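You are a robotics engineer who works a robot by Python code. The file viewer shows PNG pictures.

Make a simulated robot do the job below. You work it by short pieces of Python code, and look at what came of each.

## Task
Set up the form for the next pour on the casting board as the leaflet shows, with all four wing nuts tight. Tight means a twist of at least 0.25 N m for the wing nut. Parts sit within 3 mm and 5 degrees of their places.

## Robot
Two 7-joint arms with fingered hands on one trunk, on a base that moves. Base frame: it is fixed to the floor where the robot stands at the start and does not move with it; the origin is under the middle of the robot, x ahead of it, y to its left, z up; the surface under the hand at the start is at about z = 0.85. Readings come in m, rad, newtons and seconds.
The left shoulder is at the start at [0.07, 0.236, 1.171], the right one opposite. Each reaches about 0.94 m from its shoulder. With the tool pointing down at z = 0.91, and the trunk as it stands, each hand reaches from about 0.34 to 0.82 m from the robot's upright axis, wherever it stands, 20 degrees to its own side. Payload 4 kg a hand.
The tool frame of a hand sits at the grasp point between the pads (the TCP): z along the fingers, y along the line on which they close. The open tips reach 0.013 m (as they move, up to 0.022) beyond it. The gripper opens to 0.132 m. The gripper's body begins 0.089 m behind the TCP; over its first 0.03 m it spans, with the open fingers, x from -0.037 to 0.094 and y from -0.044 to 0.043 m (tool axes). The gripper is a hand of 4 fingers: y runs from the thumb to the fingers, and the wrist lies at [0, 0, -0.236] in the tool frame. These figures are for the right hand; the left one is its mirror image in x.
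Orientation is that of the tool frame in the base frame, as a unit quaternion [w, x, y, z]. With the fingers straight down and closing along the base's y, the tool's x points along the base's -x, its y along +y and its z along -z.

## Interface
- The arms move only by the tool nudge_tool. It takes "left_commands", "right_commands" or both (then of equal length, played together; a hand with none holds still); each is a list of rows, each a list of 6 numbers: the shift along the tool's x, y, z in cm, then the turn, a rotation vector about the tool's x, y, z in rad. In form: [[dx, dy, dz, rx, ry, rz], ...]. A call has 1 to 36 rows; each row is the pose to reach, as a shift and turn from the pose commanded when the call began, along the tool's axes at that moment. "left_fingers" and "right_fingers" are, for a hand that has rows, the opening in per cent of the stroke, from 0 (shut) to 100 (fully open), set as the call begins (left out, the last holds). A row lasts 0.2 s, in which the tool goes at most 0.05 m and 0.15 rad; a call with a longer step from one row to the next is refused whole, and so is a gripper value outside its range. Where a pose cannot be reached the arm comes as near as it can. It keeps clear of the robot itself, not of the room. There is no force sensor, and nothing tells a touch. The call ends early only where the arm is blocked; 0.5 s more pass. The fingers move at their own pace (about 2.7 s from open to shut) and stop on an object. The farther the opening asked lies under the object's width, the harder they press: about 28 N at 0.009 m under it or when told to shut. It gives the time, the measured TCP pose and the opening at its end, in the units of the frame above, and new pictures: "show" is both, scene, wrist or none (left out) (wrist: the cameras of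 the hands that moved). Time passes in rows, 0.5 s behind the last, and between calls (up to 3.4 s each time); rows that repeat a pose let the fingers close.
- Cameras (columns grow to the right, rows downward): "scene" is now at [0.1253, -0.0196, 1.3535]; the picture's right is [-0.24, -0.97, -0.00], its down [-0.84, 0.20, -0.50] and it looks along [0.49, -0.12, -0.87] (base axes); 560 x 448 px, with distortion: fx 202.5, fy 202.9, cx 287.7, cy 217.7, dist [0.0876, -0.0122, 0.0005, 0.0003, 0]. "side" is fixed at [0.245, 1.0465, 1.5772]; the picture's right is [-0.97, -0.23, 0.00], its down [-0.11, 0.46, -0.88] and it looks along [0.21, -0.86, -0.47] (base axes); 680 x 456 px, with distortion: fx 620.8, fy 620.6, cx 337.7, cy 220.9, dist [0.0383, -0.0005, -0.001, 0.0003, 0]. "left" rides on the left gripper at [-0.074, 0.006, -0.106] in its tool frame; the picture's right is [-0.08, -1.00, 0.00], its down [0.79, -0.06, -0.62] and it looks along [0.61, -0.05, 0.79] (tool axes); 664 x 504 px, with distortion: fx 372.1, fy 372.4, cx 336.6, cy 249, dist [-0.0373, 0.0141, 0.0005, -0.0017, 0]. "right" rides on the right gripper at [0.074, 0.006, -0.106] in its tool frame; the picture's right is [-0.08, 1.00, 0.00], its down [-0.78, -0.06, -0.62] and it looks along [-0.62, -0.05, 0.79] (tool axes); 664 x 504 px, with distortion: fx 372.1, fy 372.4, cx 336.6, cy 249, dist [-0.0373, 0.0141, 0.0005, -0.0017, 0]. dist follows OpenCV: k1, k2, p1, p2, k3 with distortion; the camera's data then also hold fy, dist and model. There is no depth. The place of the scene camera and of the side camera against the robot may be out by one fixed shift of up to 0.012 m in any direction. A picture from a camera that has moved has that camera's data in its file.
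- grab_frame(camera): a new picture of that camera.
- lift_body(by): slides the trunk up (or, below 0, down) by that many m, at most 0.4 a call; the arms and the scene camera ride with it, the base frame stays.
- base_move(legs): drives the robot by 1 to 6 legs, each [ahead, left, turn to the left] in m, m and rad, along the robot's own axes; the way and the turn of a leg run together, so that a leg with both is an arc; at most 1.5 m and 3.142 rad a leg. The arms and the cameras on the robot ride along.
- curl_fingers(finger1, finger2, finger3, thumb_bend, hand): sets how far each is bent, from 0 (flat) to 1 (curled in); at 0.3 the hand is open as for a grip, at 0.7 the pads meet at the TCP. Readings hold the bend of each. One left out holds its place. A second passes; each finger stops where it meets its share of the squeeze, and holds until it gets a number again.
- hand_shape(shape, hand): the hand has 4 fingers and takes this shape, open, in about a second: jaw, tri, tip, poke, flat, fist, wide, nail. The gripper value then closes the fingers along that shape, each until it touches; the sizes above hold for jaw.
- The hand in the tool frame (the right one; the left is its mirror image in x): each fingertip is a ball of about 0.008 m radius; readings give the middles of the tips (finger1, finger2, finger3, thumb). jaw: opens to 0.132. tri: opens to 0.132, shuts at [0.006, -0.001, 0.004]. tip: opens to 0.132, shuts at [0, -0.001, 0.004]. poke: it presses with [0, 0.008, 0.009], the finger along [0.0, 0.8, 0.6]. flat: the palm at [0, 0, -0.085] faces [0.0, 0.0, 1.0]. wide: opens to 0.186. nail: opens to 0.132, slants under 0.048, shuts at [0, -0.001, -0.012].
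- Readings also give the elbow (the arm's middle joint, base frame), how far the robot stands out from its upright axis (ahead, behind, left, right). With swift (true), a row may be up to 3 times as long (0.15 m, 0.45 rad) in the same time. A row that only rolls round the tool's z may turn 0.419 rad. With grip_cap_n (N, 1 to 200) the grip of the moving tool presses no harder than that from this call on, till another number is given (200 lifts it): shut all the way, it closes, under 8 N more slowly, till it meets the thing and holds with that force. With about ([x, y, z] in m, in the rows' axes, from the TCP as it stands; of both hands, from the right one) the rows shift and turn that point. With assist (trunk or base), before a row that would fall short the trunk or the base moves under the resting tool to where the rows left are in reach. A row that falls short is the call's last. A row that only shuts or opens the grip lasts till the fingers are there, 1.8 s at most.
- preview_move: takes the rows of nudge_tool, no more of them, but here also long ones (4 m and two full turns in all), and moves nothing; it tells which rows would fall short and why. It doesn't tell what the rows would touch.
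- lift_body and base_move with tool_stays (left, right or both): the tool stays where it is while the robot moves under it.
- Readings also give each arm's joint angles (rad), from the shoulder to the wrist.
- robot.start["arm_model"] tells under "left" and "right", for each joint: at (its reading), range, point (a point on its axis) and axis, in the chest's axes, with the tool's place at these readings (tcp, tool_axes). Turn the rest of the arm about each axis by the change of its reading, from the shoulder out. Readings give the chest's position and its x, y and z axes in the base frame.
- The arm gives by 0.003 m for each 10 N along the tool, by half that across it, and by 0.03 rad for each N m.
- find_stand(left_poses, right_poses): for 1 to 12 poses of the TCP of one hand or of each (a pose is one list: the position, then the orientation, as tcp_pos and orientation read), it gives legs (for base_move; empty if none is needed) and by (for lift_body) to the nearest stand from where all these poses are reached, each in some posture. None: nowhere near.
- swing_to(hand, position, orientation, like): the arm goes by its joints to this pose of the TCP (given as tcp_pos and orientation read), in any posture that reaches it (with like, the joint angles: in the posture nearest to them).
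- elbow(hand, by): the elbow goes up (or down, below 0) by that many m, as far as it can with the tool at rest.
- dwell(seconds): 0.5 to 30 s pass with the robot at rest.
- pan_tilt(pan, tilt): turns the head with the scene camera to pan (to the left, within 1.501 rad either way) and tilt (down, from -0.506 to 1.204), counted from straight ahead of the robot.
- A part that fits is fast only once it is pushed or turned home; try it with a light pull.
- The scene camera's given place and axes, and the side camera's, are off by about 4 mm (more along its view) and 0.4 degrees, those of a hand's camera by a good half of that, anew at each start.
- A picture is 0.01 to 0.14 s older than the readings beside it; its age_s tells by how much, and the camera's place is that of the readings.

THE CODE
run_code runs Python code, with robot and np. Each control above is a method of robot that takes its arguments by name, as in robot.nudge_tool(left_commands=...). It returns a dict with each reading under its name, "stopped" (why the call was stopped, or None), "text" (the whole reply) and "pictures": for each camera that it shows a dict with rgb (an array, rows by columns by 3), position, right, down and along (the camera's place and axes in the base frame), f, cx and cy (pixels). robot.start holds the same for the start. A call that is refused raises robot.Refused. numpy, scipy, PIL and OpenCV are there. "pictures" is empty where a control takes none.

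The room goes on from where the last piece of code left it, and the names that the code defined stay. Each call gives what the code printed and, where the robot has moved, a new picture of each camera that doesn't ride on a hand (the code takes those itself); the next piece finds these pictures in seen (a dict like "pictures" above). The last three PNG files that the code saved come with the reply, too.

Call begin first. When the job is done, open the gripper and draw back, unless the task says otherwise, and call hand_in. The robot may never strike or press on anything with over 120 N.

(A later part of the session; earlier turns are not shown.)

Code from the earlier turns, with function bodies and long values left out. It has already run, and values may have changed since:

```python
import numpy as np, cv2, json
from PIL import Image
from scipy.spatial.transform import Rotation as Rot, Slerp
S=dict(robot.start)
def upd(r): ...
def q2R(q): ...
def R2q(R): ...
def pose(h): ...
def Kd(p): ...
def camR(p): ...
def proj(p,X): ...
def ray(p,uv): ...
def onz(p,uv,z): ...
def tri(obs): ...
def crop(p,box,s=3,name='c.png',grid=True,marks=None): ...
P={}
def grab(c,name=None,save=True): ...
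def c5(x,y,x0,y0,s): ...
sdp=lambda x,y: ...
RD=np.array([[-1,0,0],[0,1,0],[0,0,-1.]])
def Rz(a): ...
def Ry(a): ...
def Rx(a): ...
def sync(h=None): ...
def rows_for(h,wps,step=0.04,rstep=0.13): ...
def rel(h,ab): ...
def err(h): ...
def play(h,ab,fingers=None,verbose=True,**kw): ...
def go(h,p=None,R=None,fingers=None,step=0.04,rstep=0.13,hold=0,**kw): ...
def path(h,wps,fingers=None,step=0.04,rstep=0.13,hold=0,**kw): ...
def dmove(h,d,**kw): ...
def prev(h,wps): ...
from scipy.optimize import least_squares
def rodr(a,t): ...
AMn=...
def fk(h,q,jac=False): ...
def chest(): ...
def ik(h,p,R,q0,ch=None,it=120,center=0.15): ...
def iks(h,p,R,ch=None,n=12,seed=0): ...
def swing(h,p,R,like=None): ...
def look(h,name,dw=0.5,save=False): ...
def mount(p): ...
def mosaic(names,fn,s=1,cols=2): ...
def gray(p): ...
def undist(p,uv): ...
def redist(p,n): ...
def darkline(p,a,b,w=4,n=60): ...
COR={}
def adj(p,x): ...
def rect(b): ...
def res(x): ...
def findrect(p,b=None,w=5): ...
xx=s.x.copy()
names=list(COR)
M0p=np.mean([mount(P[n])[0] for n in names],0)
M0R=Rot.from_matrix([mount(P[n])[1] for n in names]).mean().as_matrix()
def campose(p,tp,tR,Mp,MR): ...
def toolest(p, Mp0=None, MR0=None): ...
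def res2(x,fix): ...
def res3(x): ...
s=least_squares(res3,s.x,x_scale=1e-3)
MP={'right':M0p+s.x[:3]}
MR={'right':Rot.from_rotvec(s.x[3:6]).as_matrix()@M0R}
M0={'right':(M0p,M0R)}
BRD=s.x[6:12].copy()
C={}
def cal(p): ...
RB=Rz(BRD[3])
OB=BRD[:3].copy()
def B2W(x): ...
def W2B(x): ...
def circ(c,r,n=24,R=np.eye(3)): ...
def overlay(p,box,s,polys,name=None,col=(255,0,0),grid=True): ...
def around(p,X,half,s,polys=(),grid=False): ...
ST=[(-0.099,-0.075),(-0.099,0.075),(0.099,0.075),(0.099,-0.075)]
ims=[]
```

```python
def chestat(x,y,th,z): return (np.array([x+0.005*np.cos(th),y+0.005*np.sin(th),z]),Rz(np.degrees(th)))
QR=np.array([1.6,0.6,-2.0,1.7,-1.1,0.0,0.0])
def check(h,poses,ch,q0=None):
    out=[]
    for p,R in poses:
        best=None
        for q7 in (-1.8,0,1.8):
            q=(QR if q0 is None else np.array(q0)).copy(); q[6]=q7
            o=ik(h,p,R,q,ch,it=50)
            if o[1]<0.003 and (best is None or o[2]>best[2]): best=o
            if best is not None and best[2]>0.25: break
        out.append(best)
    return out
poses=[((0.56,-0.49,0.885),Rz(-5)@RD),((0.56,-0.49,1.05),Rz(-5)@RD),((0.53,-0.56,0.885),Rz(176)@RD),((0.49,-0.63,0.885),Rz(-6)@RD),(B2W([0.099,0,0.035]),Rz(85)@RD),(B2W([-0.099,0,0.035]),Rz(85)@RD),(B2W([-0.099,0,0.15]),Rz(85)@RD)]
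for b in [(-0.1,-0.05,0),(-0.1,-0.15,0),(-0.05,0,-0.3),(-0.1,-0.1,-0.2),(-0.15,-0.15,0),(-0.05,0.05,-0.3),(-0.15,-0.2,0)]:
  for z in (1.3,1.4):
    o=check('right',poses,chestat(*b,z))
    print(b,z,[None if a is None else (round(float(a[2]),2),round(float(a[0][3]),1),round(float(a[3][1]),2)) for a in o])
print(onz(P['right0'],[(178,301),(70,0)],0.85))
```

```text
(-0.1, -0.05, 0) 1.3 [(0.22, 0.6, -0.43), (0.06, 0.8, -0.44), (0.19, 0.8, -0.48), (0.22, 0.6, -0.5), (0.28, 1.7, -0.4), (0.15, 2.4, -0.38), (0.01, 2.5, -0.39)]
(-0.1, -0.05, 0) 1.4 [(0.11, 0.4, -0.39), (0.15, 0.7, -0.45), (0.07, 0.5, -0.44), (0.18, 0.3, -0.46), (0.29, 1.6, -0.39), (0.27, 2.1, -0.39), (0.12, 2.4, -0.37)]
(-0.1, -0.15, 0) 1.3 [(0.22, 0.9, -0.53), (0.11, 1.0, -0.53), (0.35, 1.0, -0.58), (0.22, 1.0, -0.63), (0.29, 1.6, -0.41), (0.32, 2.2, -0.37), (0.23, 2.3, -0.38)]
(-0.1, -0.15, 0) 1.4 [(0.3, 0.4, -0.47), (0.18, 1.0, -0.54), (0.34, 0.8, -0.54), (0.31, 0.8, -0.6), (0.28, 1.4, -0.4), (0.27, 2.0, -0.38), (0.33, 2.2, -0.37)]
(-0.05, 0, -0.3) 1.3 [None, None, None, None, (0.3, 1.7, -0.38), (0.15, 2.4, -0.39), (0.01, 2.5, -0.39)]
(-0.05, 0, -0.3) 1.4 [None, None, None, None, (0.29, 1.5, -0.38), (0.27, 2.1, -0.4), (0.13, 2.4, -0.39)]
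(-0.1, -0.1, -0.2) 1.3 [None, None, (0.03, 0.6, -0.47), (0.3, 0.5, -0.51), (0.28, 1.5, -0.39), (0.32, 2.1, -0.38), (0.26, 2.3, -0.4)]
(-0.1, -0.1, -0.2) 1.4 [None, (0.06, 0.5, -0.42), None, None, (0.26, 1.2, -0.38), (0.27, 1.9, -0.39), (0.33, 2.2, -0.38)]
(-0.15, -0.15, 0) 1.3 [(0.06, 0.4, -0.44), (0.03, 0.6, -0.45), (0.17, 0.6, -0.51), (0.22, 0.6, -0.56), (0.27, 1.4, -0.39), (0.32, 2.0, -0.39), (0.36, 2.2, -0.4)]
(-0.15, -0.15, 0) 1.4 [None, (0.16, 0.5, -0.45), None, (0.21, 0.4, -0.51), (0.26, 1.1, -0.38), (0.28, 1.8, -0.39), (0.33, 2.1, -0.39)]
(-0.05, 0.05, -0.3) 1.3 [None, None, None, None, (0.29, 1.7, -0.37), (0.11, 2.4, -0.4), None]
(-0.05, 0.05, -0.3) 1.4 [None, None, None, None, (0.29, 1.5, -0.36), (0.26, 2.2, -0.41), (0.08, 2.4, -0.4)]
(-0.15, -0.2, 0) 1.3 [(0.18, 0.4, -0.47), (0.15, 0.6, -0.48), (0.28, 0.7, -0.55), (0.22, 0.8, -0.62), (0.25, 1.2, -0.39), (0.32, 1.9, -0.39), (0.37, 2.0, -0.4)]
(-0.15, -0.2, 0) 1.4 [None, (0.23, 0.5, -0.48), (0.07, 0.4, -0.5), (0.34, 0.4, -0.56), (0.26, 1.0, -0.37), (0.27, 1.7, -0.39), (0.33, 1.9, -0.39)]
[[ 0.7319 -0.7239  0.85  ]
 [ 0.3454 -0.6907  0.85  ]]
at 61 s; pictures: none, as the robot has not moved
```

```python
go('right',(0.28,-0.12,1.18),RD)
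def base_to(x,y,th=0.0,**kw):
    x0,y0,t0=S['robot x, y, heading']; d=Rz(-np.degrees(t0))@[x-x0,y-y0,0]
    r=upd(robot.base_move(legs=[[float(d[0]),float(d[1]),float(th-t0)]],**kw)); upd(robot.dwell(seconds=0.5)); sync()
    print('base',r['stopped'],S['robot x, y, heading'],S['right_tcp_pos'],S['left_tcp_pos']); return r
base_to(-0.09,-0.13)
upd(robot.lift_body(by=-0.04)); upd(robot.dwell(seconds=0.5)); sync()
print(S['chest position'])
vs=[((0.45,-0.45,1.10),Rz(-5)@Ry(15)@RD),((0.44,-0.55,1.05),Rz(-5)@Ry(10)@RD),((0.27,-0.53,1.0),Rz(-5)@Ry(20)@RD)]
prev('right',vs)
```

```text
right at [0.2824, -0.117, 1.1796] err [ 2.4  3.  -0.4] [-0.23  0.11  0.  ] w 0.1844 t 62.6
base None [-0.0891, -0.1399, -0.002] [0.3929, -0.2855, 1.1794] [0.2971, 0.253, 1.2163]
[-0.0871, -0.1375, 1.409]
every row is in reach
right fingertips at the last pose, as now bent (base frame): [[0.26, -0.427, 1.019], [0.282, -0.429, 1.011], [0.303, -0.43, 1.003], [0.265, -0.632, 1.015]]
at 67 s; pictures: scene, side
```

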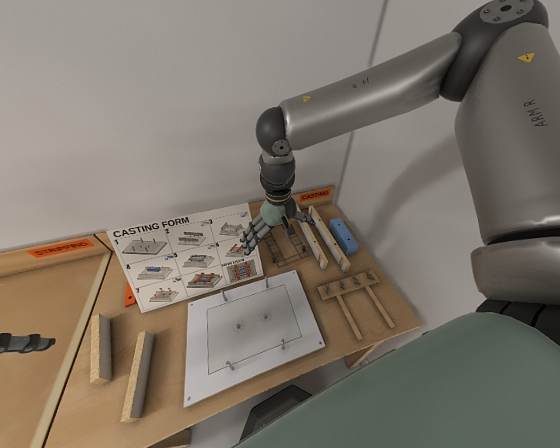

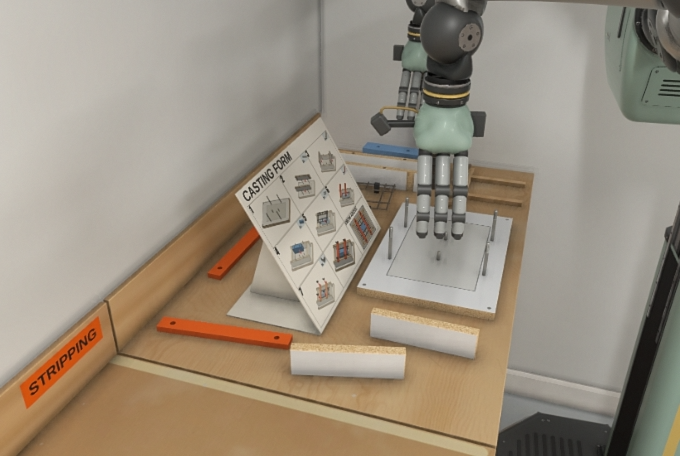

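```python
print('wall foot',onz(P['side0'],[(510,392),(585,408)],0.0), onz(P['side0'],[(510,372),(585,386)],0.08))
print('corner',tri([(P['s2'],(268,185)),(P['side0'],(321,113))]))
go('right',(0.38,-0.32,1.12),Rz(-5)@Ry(15)@RD); p=look('right','w0'); C['w0']=cal(p)
for i,(p_,R_) in enumerate(vs):
    go('right',p_,R_); n=f'w{i+1}'; p=look('right',n); C[n]=cal(p); print(S['right_elbow'])
mosaic(['w0','w1','w2','w3'],'a.png')
```

```text
wall foot [[ 0.0404 -0.7082  0.    ]
 [-0.2066 -0.6915  0.    ]] [[ 0.0502 -0.7195  0.08  ]
 [-0.1948 -0.7097  0.08  ]]
corner (array([ 0.7321, -0.7619,  0.9528]), [[-0.2, -0.4], [0.5, 0.8]])
right at [0.3793, -0.3189, 1.1195] err [-0.7  1.1 -0.5] [0.16 0.18 0.01] w 0.1844 t 68.0
right at [0.4523, -0.4498, 1.0981] err [ 2.3  0.2 -1.9] [ 0.4   0.4  -0.02] w 0.1844 t 69.8
[0.2664, -0.5432, 1.5077]
right at [0.4416, -0.5512, 1.0499] err [ 1.6 -1.2 -0.1] [-0.08  0.23  0.06] w 0.1844 t 71.9
[0.2328, -0.6066, 1.4708]
right at [0.2736, -0.5207, 1.0018] err [3.6 9.3 1.8] [-0.48 -0.15  0.31] w 0.1844 t 73.9
[0.1586, -0.6703, 1.4437]
at 74 s; pictures: scene, side, a.png
```

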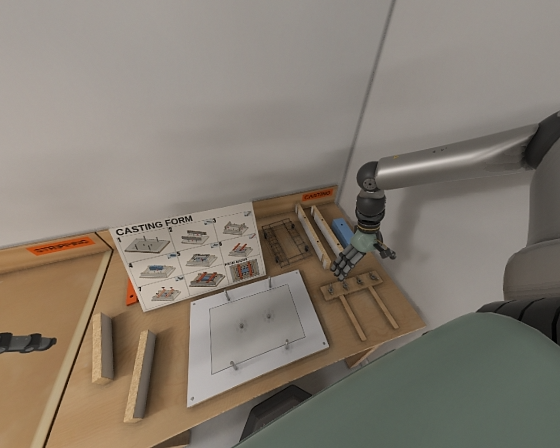

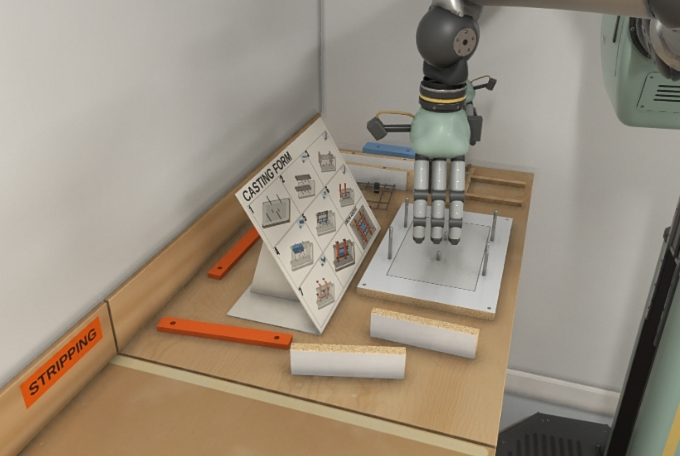

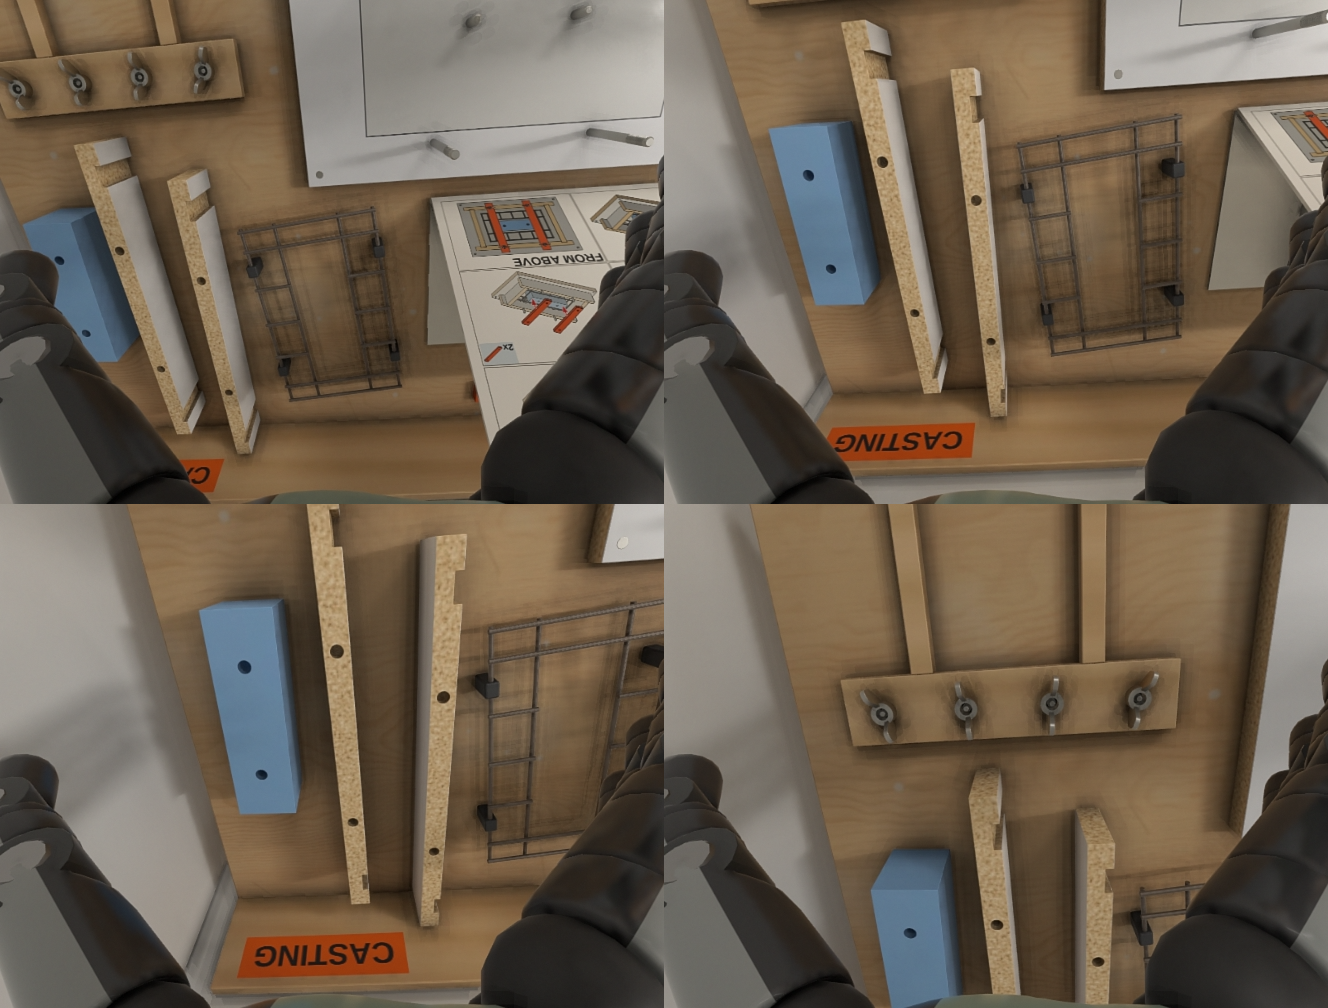

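```python
print(err('right'),S['right_elbow'])
go('right',(0.36,-0.38,1.08),Rz(-5)@RD); upd(robot.dwell(seconds=0.5)); print(err('right'),S['right_elbow'],S['robot x, y, heading'])
def blob(p,uv,r=9):
    g=gray(p); x,y=int(round(uv[0])),int(round(uv[1]))
    for it in range(2):
        sub=g[y-r:y+r+1,x-r:x+r+1]; big=cv2.resize(sub,None,fx=8,fy=8,interpolation=cv2.INTER_CUBIC)
        lo=np.percentile(big,4); hi=np.percentile(big,70)
        m=(big<(lo+hi)/2).astype(np.uint8); n,lab,st,ce=cv2.connectedComponentsWithStats(m)
        k=1+np.argmin([np.linalg.norm(ce[i]-big.shape[0]/2)-np.sqrt(st[i,4]) for i in range(1,n)])
        c=(ce[k]+0.5)/8-0.5+[x-r,y-r]
        x0,y0=x,y; x,y=int(round(c[0])),int(round(c[1]))
    cnt=max(cv2.findContours((lab==k).astype(np.uint8),cv2.RETR_EXTERNAL,cv2.CHAIN_APPROX_NONE)[0],key=len).reshape(-1,2)
    return c,(cnt+0.5)/8-0.5+[x0-r,y0-r]
def holefit(obs):
    bs=[(C[n],)+blob(C[n],uv) for n,uv in obs]
    X,e=tri([(p,c) for p,c,_ in bs])
    d=[2*np.linalg.norm((onz(p,cn,X[2])-onz(p,cn,X[2]).mean(0)),axis=1).mean() for p,c,cn in bs]
    return X,e,np.round(np.array(d)*1000,1)
H={}
for k,obs in dict(w1a=[('w0',(201,281)),('w1',(312,200)),('w2',(443,193))],w1b=[('w0',(228,392)),('w1',(326,341)),('w2',(434,347))],
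   w2a=[('w0',(120,251)),('w1',(218,162)),('w2',(336,147))],w2b=[('w0',(161,369)),('w1',(250,313)),('w2',(353,318))],
   ba=[('w0',(59,260)),('w1',(144,175)),('w2',(244,163))],bb=[('w0',(86,333)),('w1',(167,269)),('w2',(262,271))]).items():
    X,e,d=holefit(obs); H[k]=X; print(k,X,e,d)
for a,b in (('w1a','w1b'),('w2a','w2b'),('ba','bb')):
    d=H[b]-H[a]; print((H[a]+H[b])/2,np.linalg.norm(d),np.degrees(np.arctan2(d[1],d[0])))
```

```text
(array([4.5, 7.7, 1.8]), array([-0.48, -0.04,  0.31])) [0.1586, -0.6703, 1.4437]
STOP stopped in row 2 (right hand): the arm was blocked; the commanded pose is now the measured one err (array([ -89.4, -118.7,  -68.6]), array([ 1.59, 17.89, -0.1 ]))
time: 75.8
left_tcp_pos: [0.292, 0.2546, 1.1766]
left_orientation: [0.001, -0.079, 0.997, -0.002]
left_gripper_width: 0.1317
left_shape: jaw
left_bend: [0.3, 0.3, 0.3, 0.3]
left_fingertips: [[-0.0228, 0.0734, 0.0049], [0.0003, 0.0743, 0.0047], [0.0226, 0.0738, 0.0052], [0.0002, -0.0751, 0.0038]]
left_joint angles: [2.658, 1.225, -2.538, 2.231, -1.457, 0.295, -2.121]
left_elbow: [0.0655, 0.4154, 1.5101]
right_tcp_pos: [0.2706, -0.4987, 1.0114]
right_orientation: [-0.156, 0.044, 0.987, 0.007]
right_gripper_width: 0.1844
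right_shape: wide
right_bend: [0.03, 0.03, 0.03, 0.0]
right_fingertips: [[0.0227, 0.101, -0.0115], [0.0002, 0.1009, -0.0123], [-0.0222, 0.1006, -0.0114], [-0.0001, -0.1037, -0.
(array([ 3.1, -1.5, -1.3]), array([-0.08,  0.36,  0.13])) [0.1714, -0.661, 1.447] [-0.0931, -0.138, -0.006]
w1a [ 0.4911 -0.4805  0.9044] [[-0.2, -0.0], [0.3, 0.2], [-0.1, -0.2]] [9.  9.2 9.2]
w1b [ 0.6397 -0.4936  0.9047] [[-0.2, -0.3], [0.3, 0.2], [-0.1, 0.1]] [9.1 9.  9. ]
w2a [ 0.4458 -0.5522  0.9049] [[-0.2, 0.1], [0.3, 0.3], [-0.1, -0.5]] [9.1 9.1 9.3]
w2b [ 0.5943 -0.5626  0.9052] [[-0.2, -0.2], [0.3, 0.1], [-0.1, 0.1]] [9.3 8.8 8.8]
ba [ 0.4459 -0.6186  0.9054] [[-0.1, 0.1], [0.3, 0.2], [-0.2, -0.5]] [9.4 9.2 9.4]
bb [ 0.5345 -0.6295  0.9055] [[-0.3, -0.0], [0.4, 0.1], [-0.1, -0.1]] [9.3 9.3 9.2]
[ 0.5654 -0.4871  0.9045] 0.1492042261631422 -5.0583289633160495
[ 0.52   -0.5574  0.9051] 0.14893308183849638 -4.000612828570141
[ 0.4902 -0.6241  0.9055] 0.08928583518504365 -6.982413131540566
at 76 s; pictures: scene, side
```

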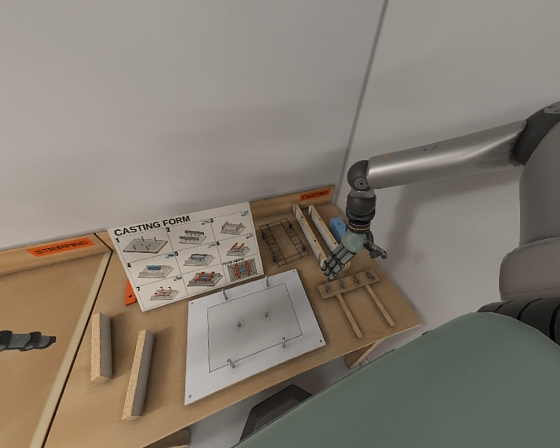

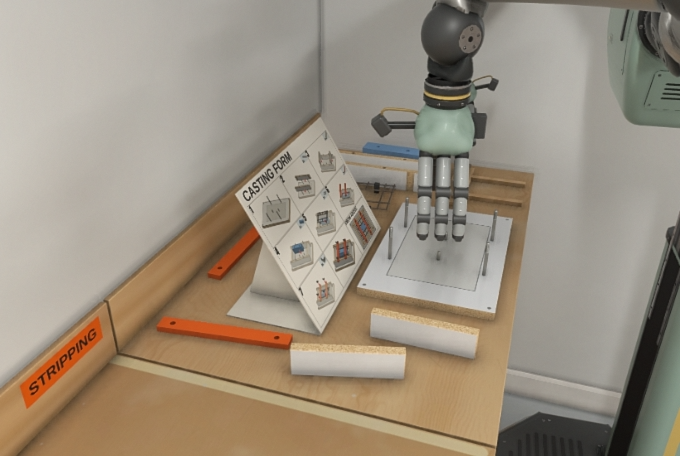

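```python
r=upd(robot.base_move(legs=[[0,0.09,0]])); upd(robot.dwell(seconds=0.5)); sync(); print(r['stopped']); print(S['robot x, y, heading'],S['right_elbow'],S['right_tcp_pos'],S['stands out'])
go('right',(0.36,-0.36,1.08),Rz(-5)@RD); print(S['right_elbow'],S['right_joint angles'])
```

```text
None
[-0.0894, -0.0516, 0.0] [0.1715, -0.5731, 1.4437] [0.2752, -0.4118, 1.0073] [0.515, 0.288, 0.64, 0.604]
right at [0.3601, -0.3609, 1.0826] err [ 0.1 -0.9  2.6] [0.12 0.11 0.07] w 0.1844 t 79.7
[0.1767, -0.5608, 1.4847] [2.012, 0.988, -2.185, 2.068, -1.248, 0.099, 1.105]
at 80 s; pictures: scene, side
```

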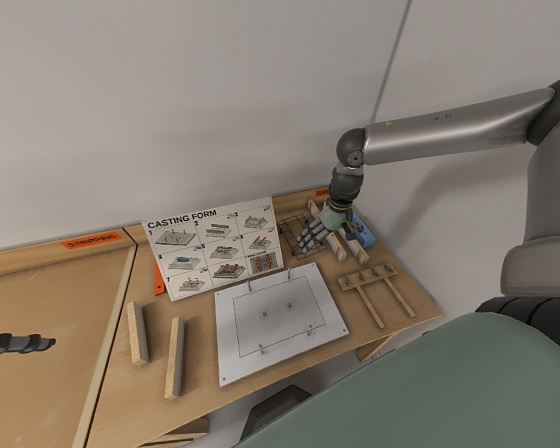

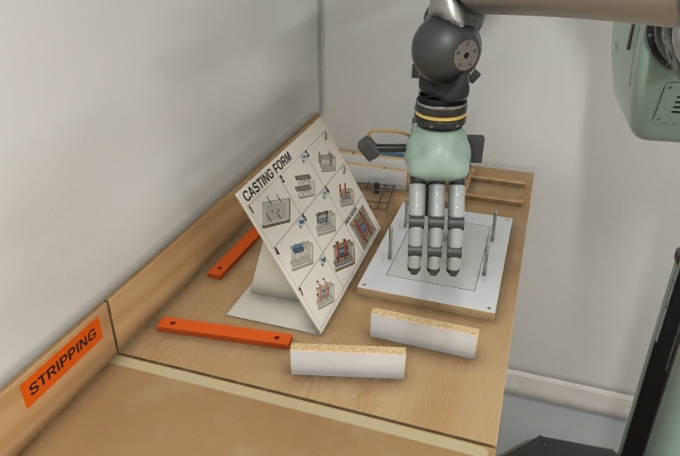

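```python
_play=play
def elbow_worst(p,R):
    cp,cR=chest(); sh=cR@AMn['right']['pt'][1]+cp; w=p+R@np.array([0,0,-0.236])
    a=np.linalg.norm(AMn['right']['pt'][3]-AMn['right']['pt'][1]); b=np.linalg.norm(AMn['right']['pt'][5]-AMn['right']['pt'][3])
    d=np.linalg.norm(w-sh); u=(w-sh)/d; t=(a*a-b*b+d*d)/(2*d); r=np.sqrt(max(a*a-t*t,0))
    return (sh+u*t)[1]-r*np.sqrt(1-u[1]**2)
def play(h,ab,fingers=None,verbose=True,**kw):
    if h=='right':
        w=min(elbow_worst(p,R) for p,R in ab)
        if w<-0.65: raise RuntimeError(f'elbow guard {w:.3f}')
    r=_play(h,ab,fingers,verbose,**kw)
    if h=='right' and S['right_elbow'][1]<-0.615: print('ELBOW NEAR WALL',S['right_elbow'])
    return r
print(elbow_worst(*pose('right')),S['right_elbow'])
go('right',(0.47,-0.48,1.10),Rz(-5)@RD); print(elbow_worst(*pose('right')),S['right_elbow'])
lv=[((0.36,-0.12,1.10),Rz(0)@Ry(-12)@RD),((0.30,-0.03,1.12),Rz(60)@Ry(-10)@RD),((0.30,-0.05,1.06),Rz(90)@Ry(-15)@RD),((0.28,0.02,1.18),Rz(100)@Ry(-5)@RD),((0.27,-0.09,1.08),Rz(135)@Ry(-15)@RD),((0.25,-0.10,1.18),Rz(170)@Ry(-15)@RD),((0.24,-0.12,1.04),Rz(175)@Ry(-10)@RD)]
for p_,R_ in lv:
    o=check('left',[(p_,R_)],chest())[0]; print(None if o is None else (o[0].round(2),o[2]))
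```

```text
-0.5779160011091883 [0.1767, -0.5608, 1.4847]
right at [0.4724, -0.4772, 1.0991] err [ 2.4  2.8 -0.9] [-0.01 -0.23  0.07] w 0.1844 t 81.6
-0.5633280452012432 [0.1959, -0.5491, 1.4854]
(array([ 1.96, -0.06, -1.95,  1.84, -1.15,  0.07, -1.27]), np.float64(0.3165695468813514))
(array([ 2.1 ,  0.04, -1.99,  2.08, -1.16,  0.26, -0.13]), np.float64(0.30915446475083175))
(array([ 1.94, -0.13, -2.07,  1.85, -1.2 ,  0.31,  0.32]), np.float64(0.2625236184649269))
(array([ 2.21,  0.3 , -1.93,  2.22, -1.16,  0.43,  0.48]), np.float64(0.2885769077702869))
(array([ 1.94, -0.13, -2.01,  1.77, -1.16,  0.5 ,  1.06]), np.float64(0.271029159446998))
(array([ 2.1 ,  0.04, -1.86,  1.89, -1.1 ,  0.68,  1.72]), np.float64(0.36163782401266253))
(array([ 1.75, -0.05, -1.92,  1.86, -1.14,  0.24,  1.81]), np.float64(0.3252060817791511))
at 82 s; pictures: scene, side
```

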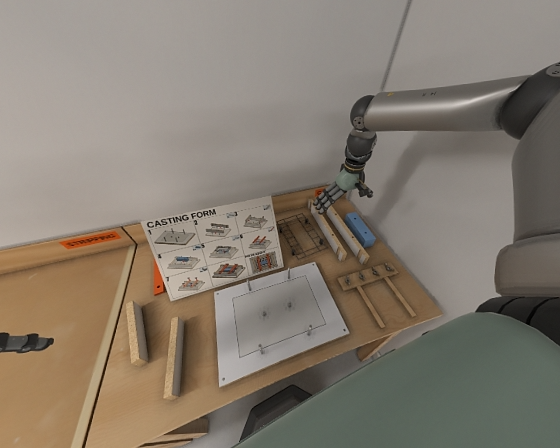

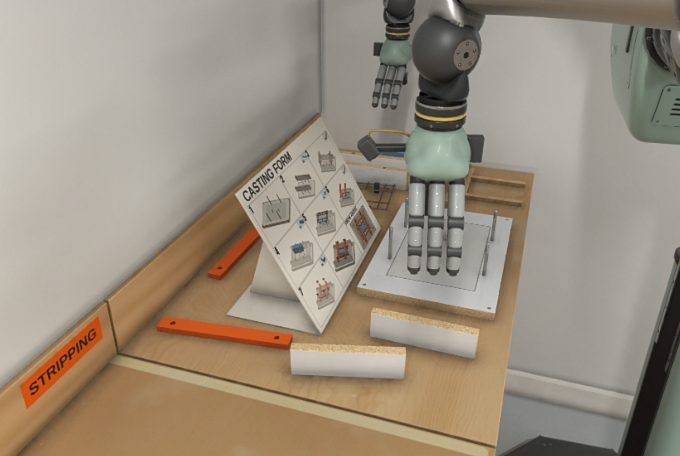

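```python
upd(robot.hand_shape(shape='wide',hand='left')); sync('left')
CORL={}
for i,(p_,R_) in enumerate(lv):
    r=go('left',p_,R_)
    n=f'l{i}'; p=look('left',n)
    try:
        c,q=findrect(p,w=8); CORL[n]=c; print(n,q,(c-proj(p,rect(BRD))).round(1).tolist())
    except Exception as e: print(n,e)
mosaic([f'l{i}' for i in range(7)],'a.png',s=0.5,cols=4)
```

```text
left at [0.3608, -0.1224, 1.0983] err [ 0.8 -2.4 -1.7] [ 0.01 -0.17 -0.11] w 0.1856 t 86.0
l0 [0.11, 0.02, 0.05, 0.02] [[1.3, -2.7], [0.5, -0.6], [-1.1, -1.1], [0.1, -4.0]]
left at [0.2993, -0.0301, 1.1204] err [-0.7 -0.1  0.4] [ 0.06 -0.04  0.23] w 0.1856 t 88.8
l1 [0.03, 0.02, 0.06, 0.05] [[1.4, 0.5], [-0.6, 1.4], [-1.2, -0.4], [1.3, -0.8]]
left at [0.3004, -0.0533, 1.0602] err [ 0.4 -3.3  0.2] [ 0.45 -0.11 -0.42] w 0.1856 t 90.8
l2 [0.09, 0.02, 0.04, 0.1] [[1.8, 0.4], [-0.4, -1.4], [1.5, -3.1], [2.7, -0.5]]
left at [0.277, 0.0149, 1.1802] err [-3.  -5.1  0.2] [-0.11 -0.12 -0.1 ] w 0.1856 t 92.5
l3 [0.07, 0.02, 0.04, 0.08] [[1.0, 0.1], [-0.7, -0.6], [0.0, -1.8], [1.3, -0.6]]
left at [0.2696, -0.0971, 1.0777] err [-0.4 -7.1 -2.3] [ 0.42  0.14 -0.13] w 0.1856 t 95.0
l4 [0.01, 0.01, 0.02, 0.01] [[-2.2, 1.3], [-2.8, -2.4], [-0.2, -1.8], [-0.4, 0.9]]
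left at [0.2493, -0.1018, 1.1811] err [-0.7 -1.8  1.1] [ 0.15 -0.14 -0.2 ] w 0.1856 t 97.5
l5 [0.08, 0.1, 0.15, 0.06] [[-1.9, 2.4], [-2.4, 0.1], [-0.9, 0.0], [-0.6, 1.7]]
left at [0.243, -0.1219, 1.0387] err [ 3.  -1.9 -1.3] [ 0.15 -0.01  0.15] w 0.1855 t 99.8
l6 [0.06, 0.03, 0.12, 0.03] [[-2.8, 3.1], [-3.2, -0.6], [-0.9, -0.4], [-0.8, 2.2]]
at 100 s; pictures: scene, side, a.png
```

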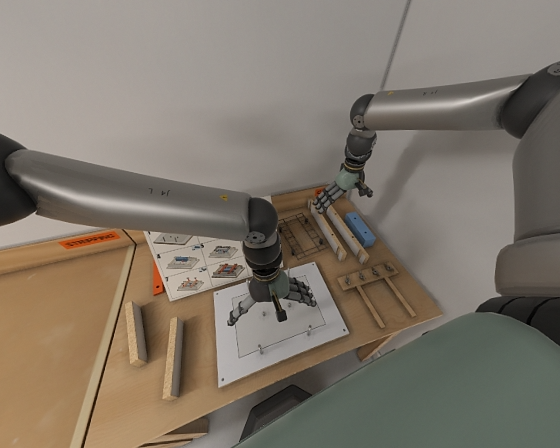

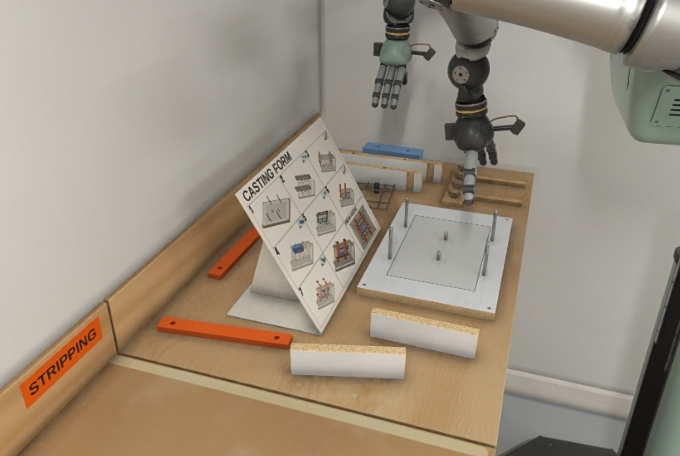

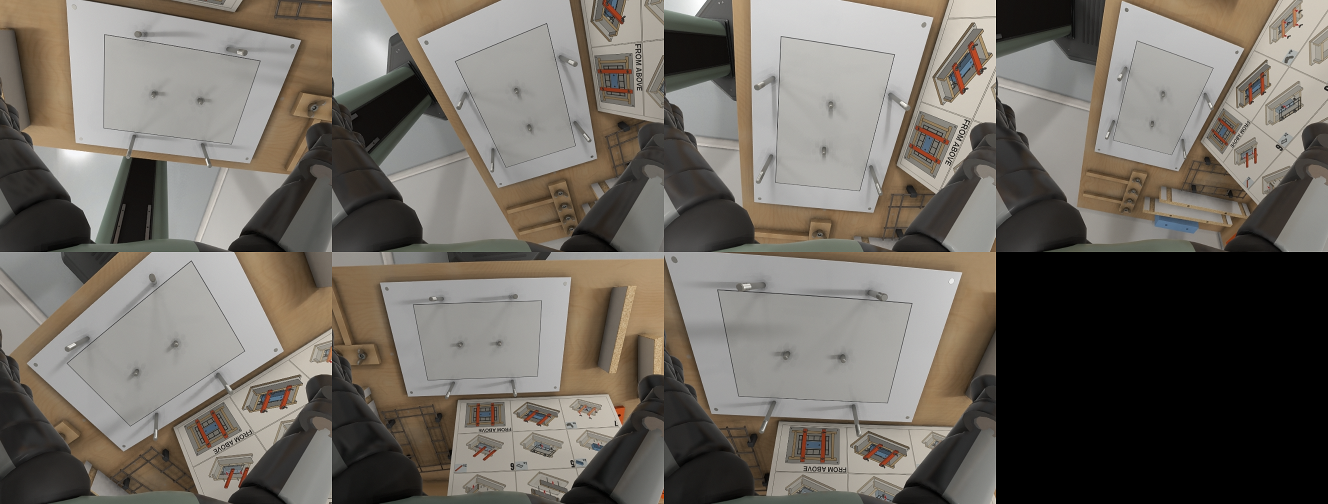

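```python
ln=list(CORL)
M0['left']=(np.mean([mount(P[n])[0] for n in ln],0),Rot.from_matrix([mount(P[n])[1] for n in ln]).mean().as_matrix())
def resl(x):
    Mp=M0['left'][0]+x[:3]; MR_=Rot.from_rotvec(x[3:6]).as_matrix()@M0['left'][1]
    b=BRD.copy(); b[:4]+=x[6:10]; out=[x[:3]/0.003,x[3:6]/0.006,x[6:10]/[0.003,0.003,0.0005,0.2]]
    X=rect(b)
    for i,n in enumerate(ln):
        y=x[10+6*i:16+6*i]; tp,tR=toolest(P[n],*M0['left'])
        q=campose(P[n],tp+y[:3],Rot.from_rotvec(y[3:]).as_matrix()@tR,Mp,MR_)
        out+= [(proj(q,X)-CORL[n]).ravel()/0.08,y[:3]/0.0004,y[3:]/0.0007]
    return np.concatenate(out)
s=least_squares(resl,np.zeros(10+6*len(ln)),x_scale=1e-3); print(s.x[:10],s.cost*2,len(s.fun)-len(s.x)); print(np.sqrt(np.diag(np.linalg.inv(s.jac.T@s.jac)))[:10])
MP['left']=M0['left'][0]+s.x[:3]; MR['left']=Rot.from_rotvec(s.x[3:6]).as_matrix()@M0['left'][1]
for n in ln: C[n]=cal(P[n])
go('left',(0.28,0.12,1.10),Rz(175)@Ry(-20)@RD); C['e0']=cal(look('left','e0'))
go('left',(0.33,0.25,1.08),Rz(175)@Ry(-15)@RD); C['e1']=cal(look('left','e1'))
go('left',(0.36,0.32,1.10),Rz(110)@Ry(-10)@RD); C['e2']=cal(look('left','e2'))
mosaic(['e0','e1','e2'],'a.png')
```

```text
[ 0.0009 -0.0007  0.0003 -0.0002  0.0015 -0.0063  0.0001 -0.0005  0.      0.1192] 50.92653709666683 56
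[0.0002 0.0004 0.0005 0.0004 0.0012 0.0024 0.0002 0.0002 0.0005 0.152 ]
left at [0.2784, 0.1195, 1.1009] err [-1.6 -0.5  0.9] [ 0.06 -0.06  0.1 ] w 0.1855 t 102.3
left at [0.3334, 0.2509, 1.082] err [3.4 0.9 2. ] [-0.53  0.1   0.1 ] w 0.1855 t 104.1
left at [0.3597, 0.3175, 1.0988] err [-0.3 -2.5 -1.2] [ 0.06 -0.09 -0.23] w 0.1855 t 107.3
at 108 s; pictures: scene, side, a.png
```

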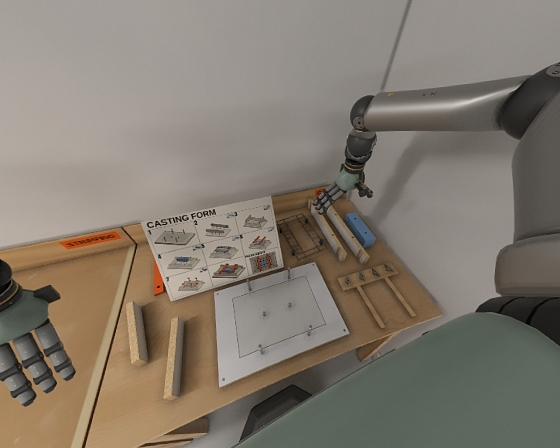

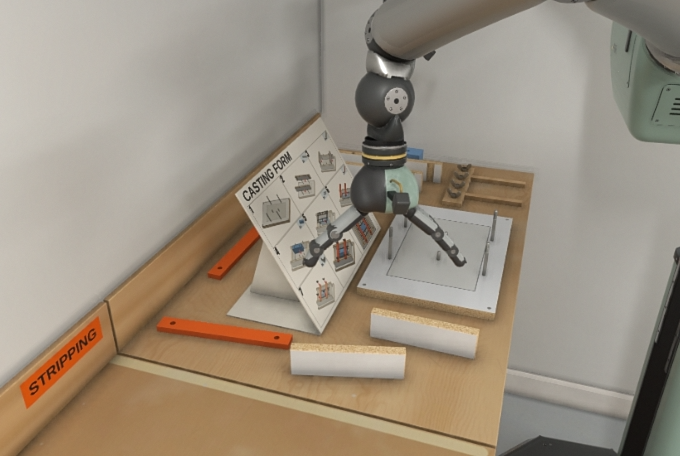

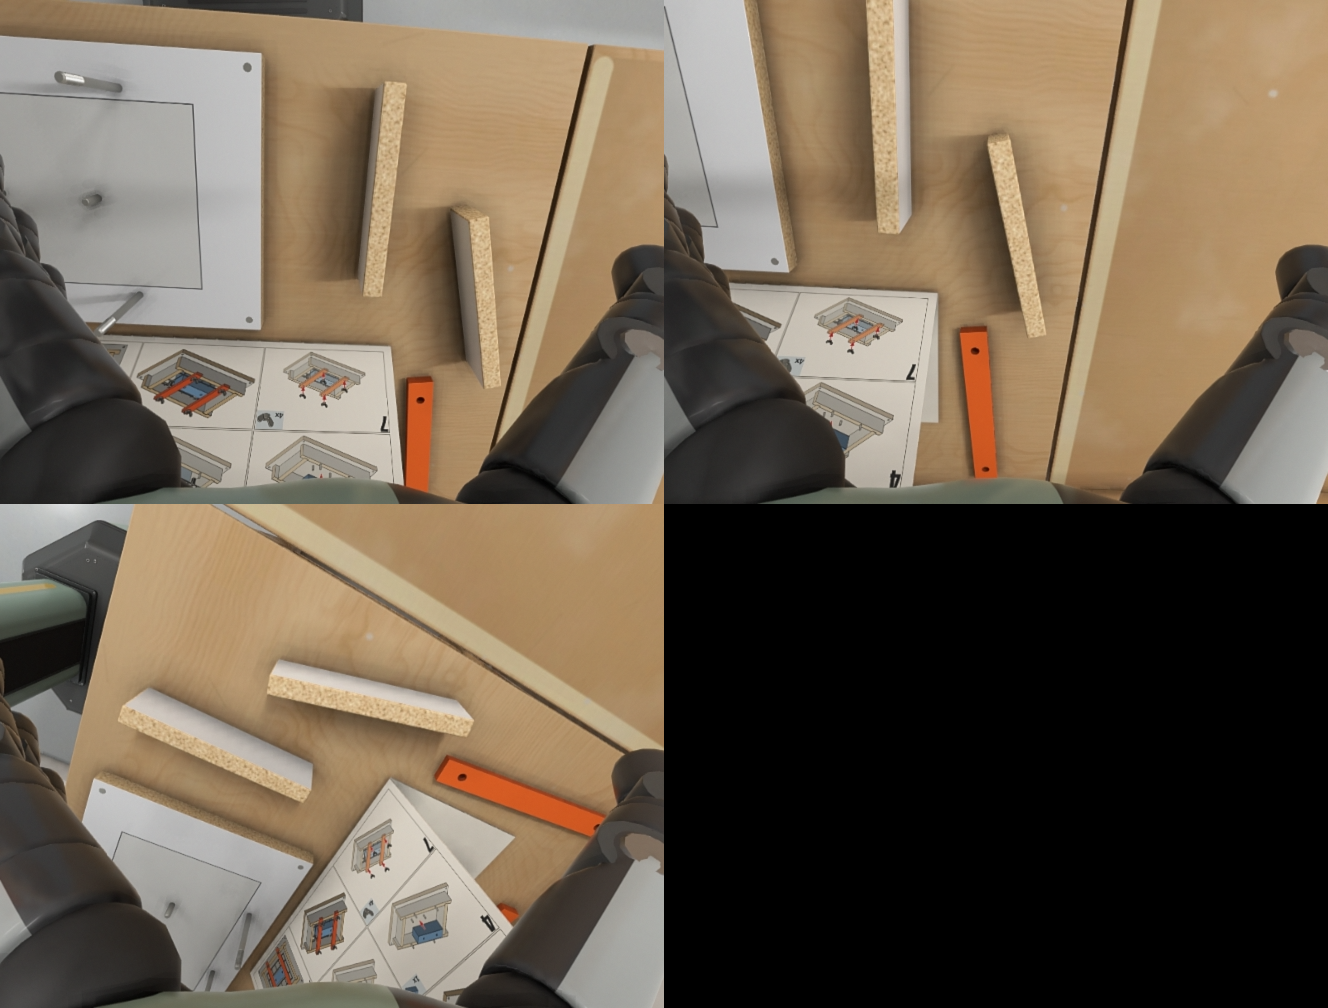

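```python
def boxe(L,W,Hh,z0=0):
    a,b=L/2,W/2
    top=np.array([[-a,-b,Hh],[a,-b,Hh],[a,b,Hh],[-a,b,Hh]]); bot=top.copy(); bot[:,2]=z0
    E=[np.array([top[i],top[(i+1)%4]]) for i in range(4)]+[np.array([bot[i],bot[(i+1)%4]]) for i in range(4)]+[np.array([top[i],bot[i]]) for i in range(4)]
    return E
def wallmodel(L=0.36,T=0.018,Hh=0.055,g0=0.14,g1=0.159,gd=0.006):
    a,b=L/2,T/2
    o=[(-a,-b),(a,-b),(a,b),(g1,b),(g1,b-gd),(g0,b-gd),(g0,b),(-g0,b),(-g0,b-gd),(-g1,b-gd),(-g1,b),(-a,b)]
    E=[np.array([[*o[i],Hh],[*o[(i+1)%12],Hh]]) for i in range(12)]
    E+=[np.array([[*o[i],0],[*o[(i+1)%12],0]]) for i in range(12)]
    E+=[np.array([[*q,0],[*q,Hh]]) for q in o]
    return E+[circ((x,0,Hh),0.0045) for x in(-0.075,0.075)]
def tf(E,p,R): return [np.array(e)@R.T+p for e in E]
W1=(np.array([0.5654,-0.4871,0.85]),Rz(-5.06)); W2=(np.array([0.520,-0.5574,0.85]),Rz(-4.0)); BK=(np.array([0.4902,-0.6241,0.85]),Rz(-6.98))
mods=tf(wallmodel(),*W1)+tf(wallmodel(),*W2)+tf(boxe(0.16,0.045,0.055),*BK)
overlay(C['w1'],(90,0,390,430),3,mods,'a.png')
overlay(C['w0'],(10,120,290,470),3,mods,'b.png')
overlay(C['w2'],(180,0,500,440),3,mods,'c.png')
```

```text
at 108 s; pictures: a.png, b.png, c.png
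```

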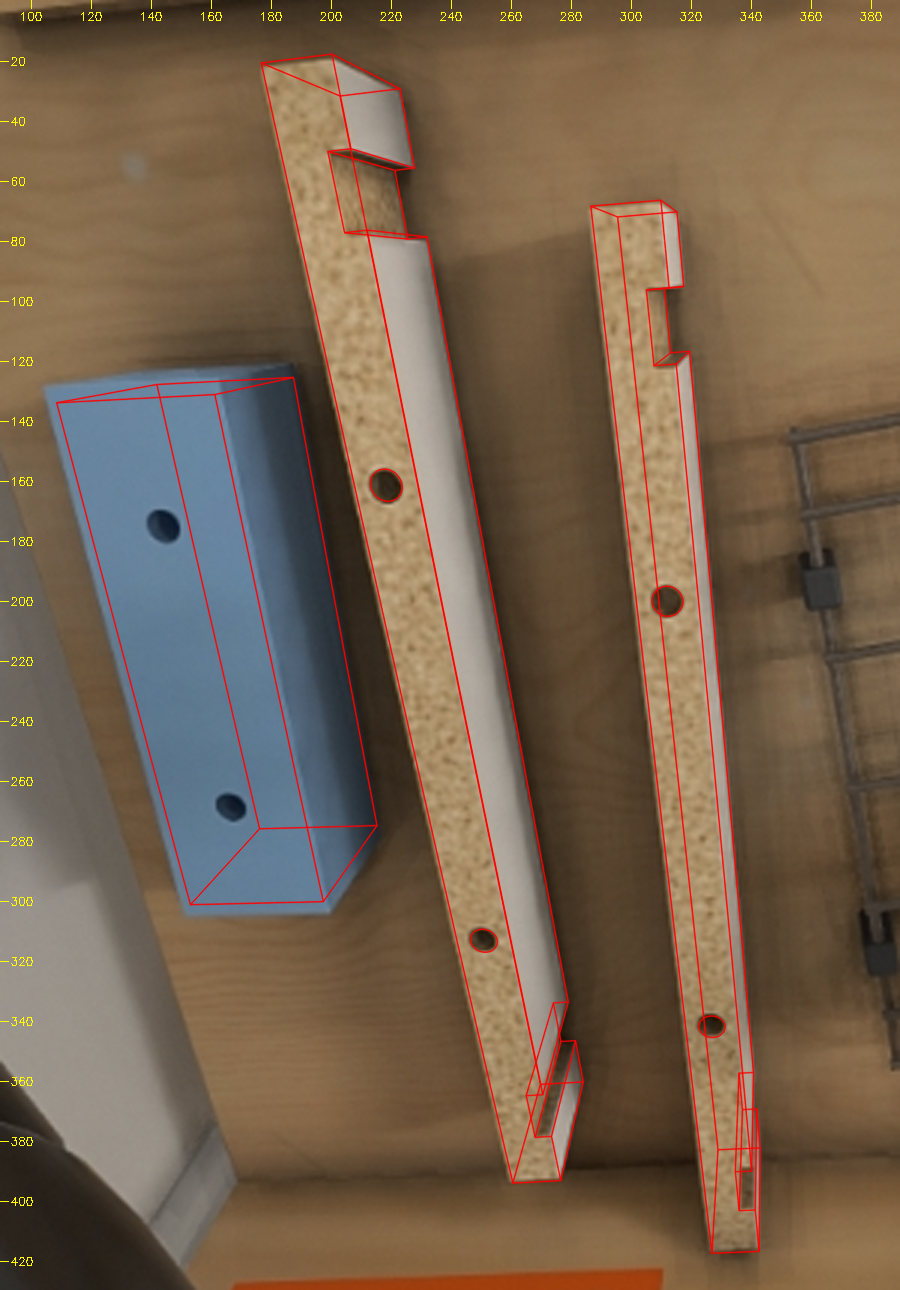

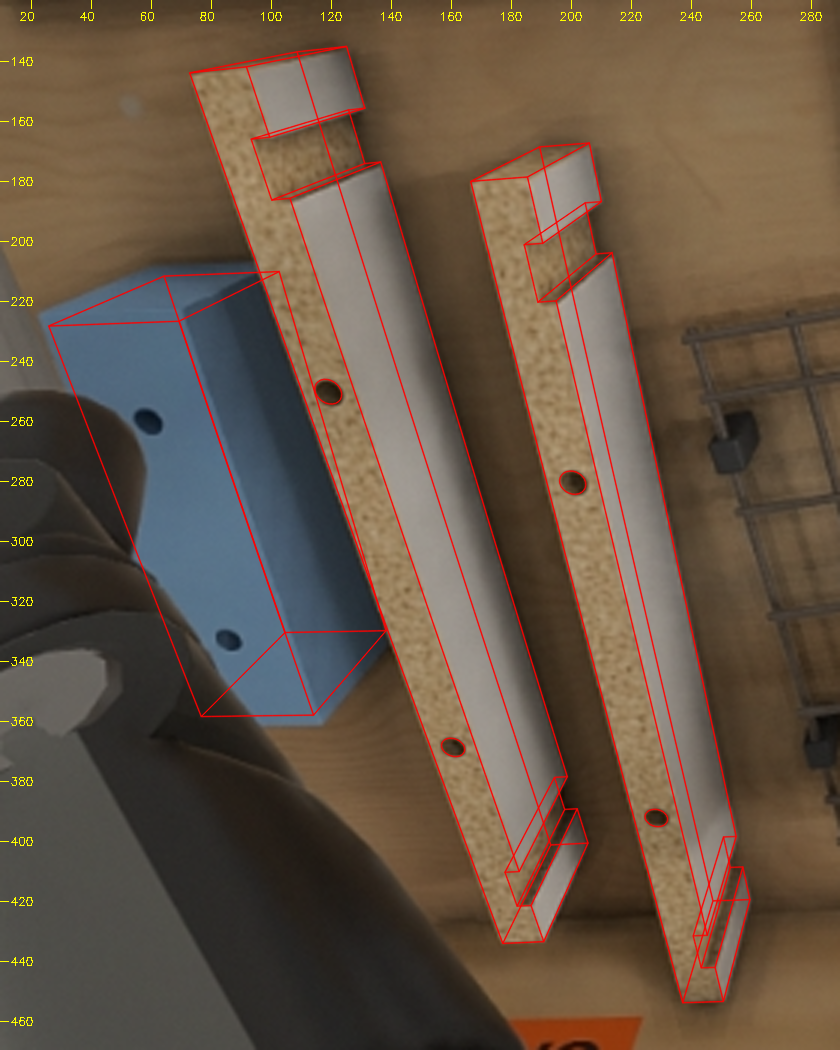

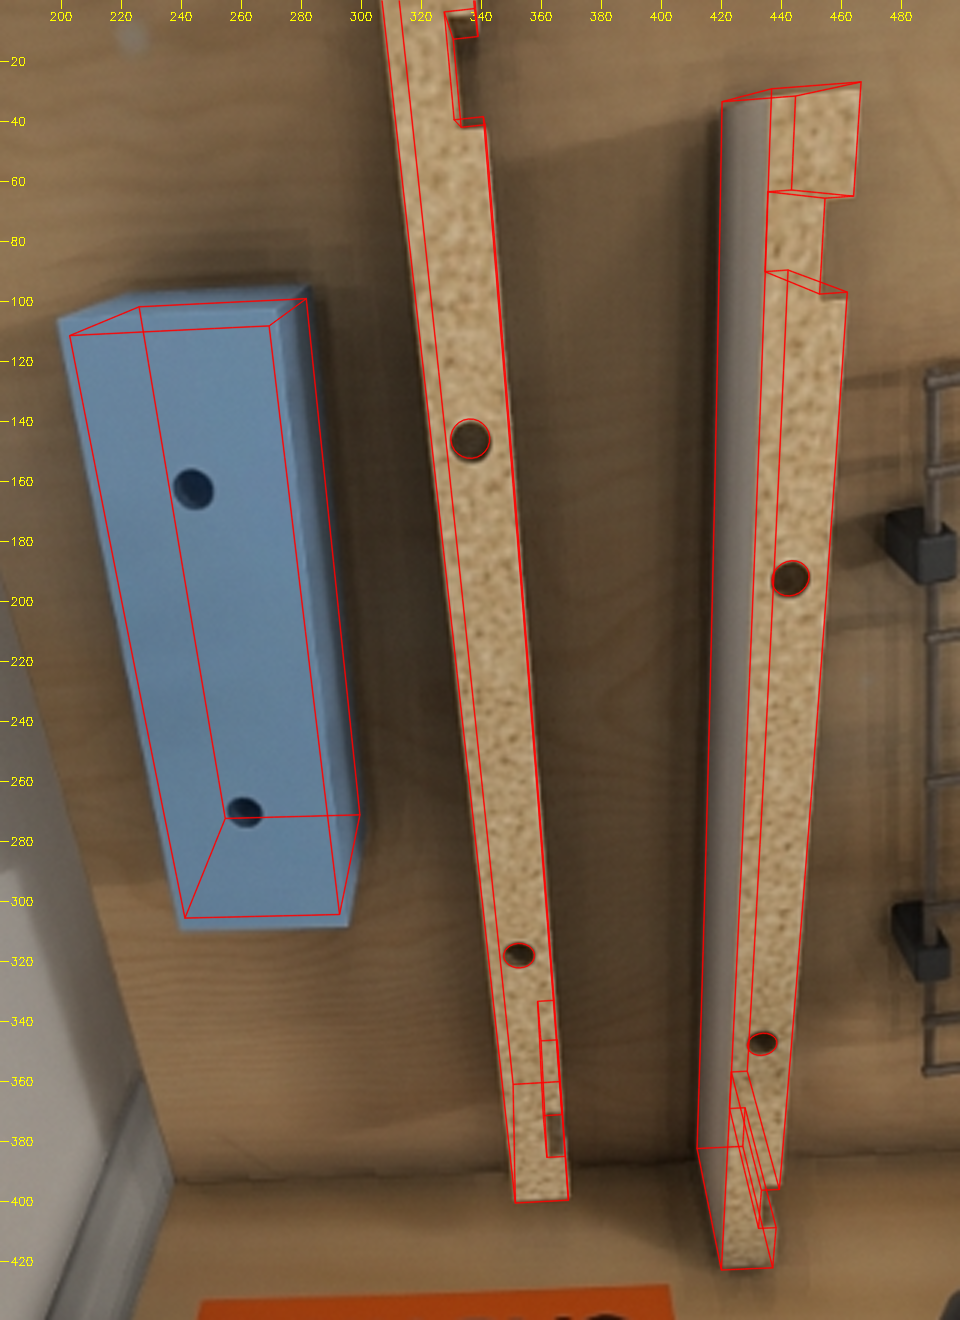

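```python
def chk(h,poses,b,z=None):
    global S
    ch=chestat(*b,z or S['chest position'][2]); o=check(h,poses,ch)
    keep=(S['chest position'],S['chest axes']); S['chest position']=ch[0]; S['chest axes']=ch[1].T
    ew=[round(float(elbow_worst(np.array(p),R)),2) for p,R in poses] if h=='right' else None
    S['chest position'],S['chest axes']=keep
    print(b,[None if a is None else (round(float(a[2]),2),round(float(a[0][3]),1),round(float(a[0][6]),1)) for a in o],ew)
poses=[((0.55,-0.486,0.888),Rz(-5)@RD),((0.55,-0.486,1.02),Rz(-5)@RD),((0.45,-0.40,1.04),Rz(40)@RD),((0.535,-0.558,0.888),Rz(176)@RD),(B2W([0.099,-0.015,0.038]),Rz(85)@RD),(B2W([-0.099,-0.015,0.038]),Rz(85)@RD),(B2W([-0.099,-0.015,0.15]),Rz(85)@RD)]
for b in [(-0.06,-0.10,0),(-0.08,-0.12,0),(-0.05,-0.13,0),(-0.09,-0.13,0)]: chk('right',poses,b)
for k,obs in dict(c1=[('w0',(240,233)),('w1',(356,145)),('w2',(490,126))],c2=[('w0',(373,209)),('w1',(515,117))],c3=[('w0',(401,386)),('w1',(514,335))],c4=[('w0',(291,400)),('w1',(388,354)),('w2',(489,356))]).items():
    print(k,tri([(C[n],uv) for n,uv in obs]))
crop(C['w1'],(340,100,540,370),4,'a.png')
```

```text
(-0.06, -0.1, 0) [(0.29, 0.9, 0.3), (0.2, 1.2, 0.5), (0.2, 1.8, 0.2), (0.28, 0.9, -2.7), (0.29, 1.7, -0.2), (0.26, 2.2, 0.4), (0.1, 2.4, 0.7)] [-0.5, -0.56, -0.6, -0.52, -0.44, -0.45, -0.44]
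(-0.08, -0.12, 0) [(0.28, 0.7, 0.3), (0.21, 1.1, 0.5), (0.21, 1.7, 0.2), (0.3, 0.8, -2.7), (0.29, 1.6, -0.2), (0.27, 2.1, 0.4), (0.18, 2.3, 0.6)] [-0.48, -0.55, -0.6, -0.5, -0.43, -0.45, -0.44]
(-0.05, -0.13, 0) [(0.29, 1.0, 0.4), (0.21, 1.3, 0.6), (0.21, 1.9, 0.3), (0.33, 1.0, -2.7), (0.29, 1.6, -0.1), (0.26, 2.1, 0.5), (0.14, 2.4, 0.8)] [-0.54, -0.59, -0.62, -0.56, -0.45, -0.45, -0.43]
(-0.09, -0.13, 0) [(0.27, 0.7, 0.3), (0.21, 1.1, 0.5), (0.22, 1.7, 0.2), (0.32, 0.8, -2.7), (0.29, 1.5, -0.2), (0.27, 2.0, 0.4), (0.23, 2.3, 0.6)] [-0.46, -0.55, -0.6, -0.47, -0.43, -0.45, -0.45]
c1 (array([ 0.4552, -0.4365,  0.8756]), [[-0.0, -0.9], [-0.6, 0.8], [0.8, 0.3]])
c2 (array([ 0.4524, -0.2953,  0.8754]), [[0.1, 0.2], [-0.1, -0.2]])
c3 (array([ 0.6888, -0.2896,  0.8726]), [[-0.6, -1.2], [0.8, 1.3]])
c4 (array([ 0.6892, -0.4323,  0.876 ]), [[-0.3, -0.7], [0.6, 0.4], [-0.2, 0.4]])
at 108 s; pictures: a.png
```

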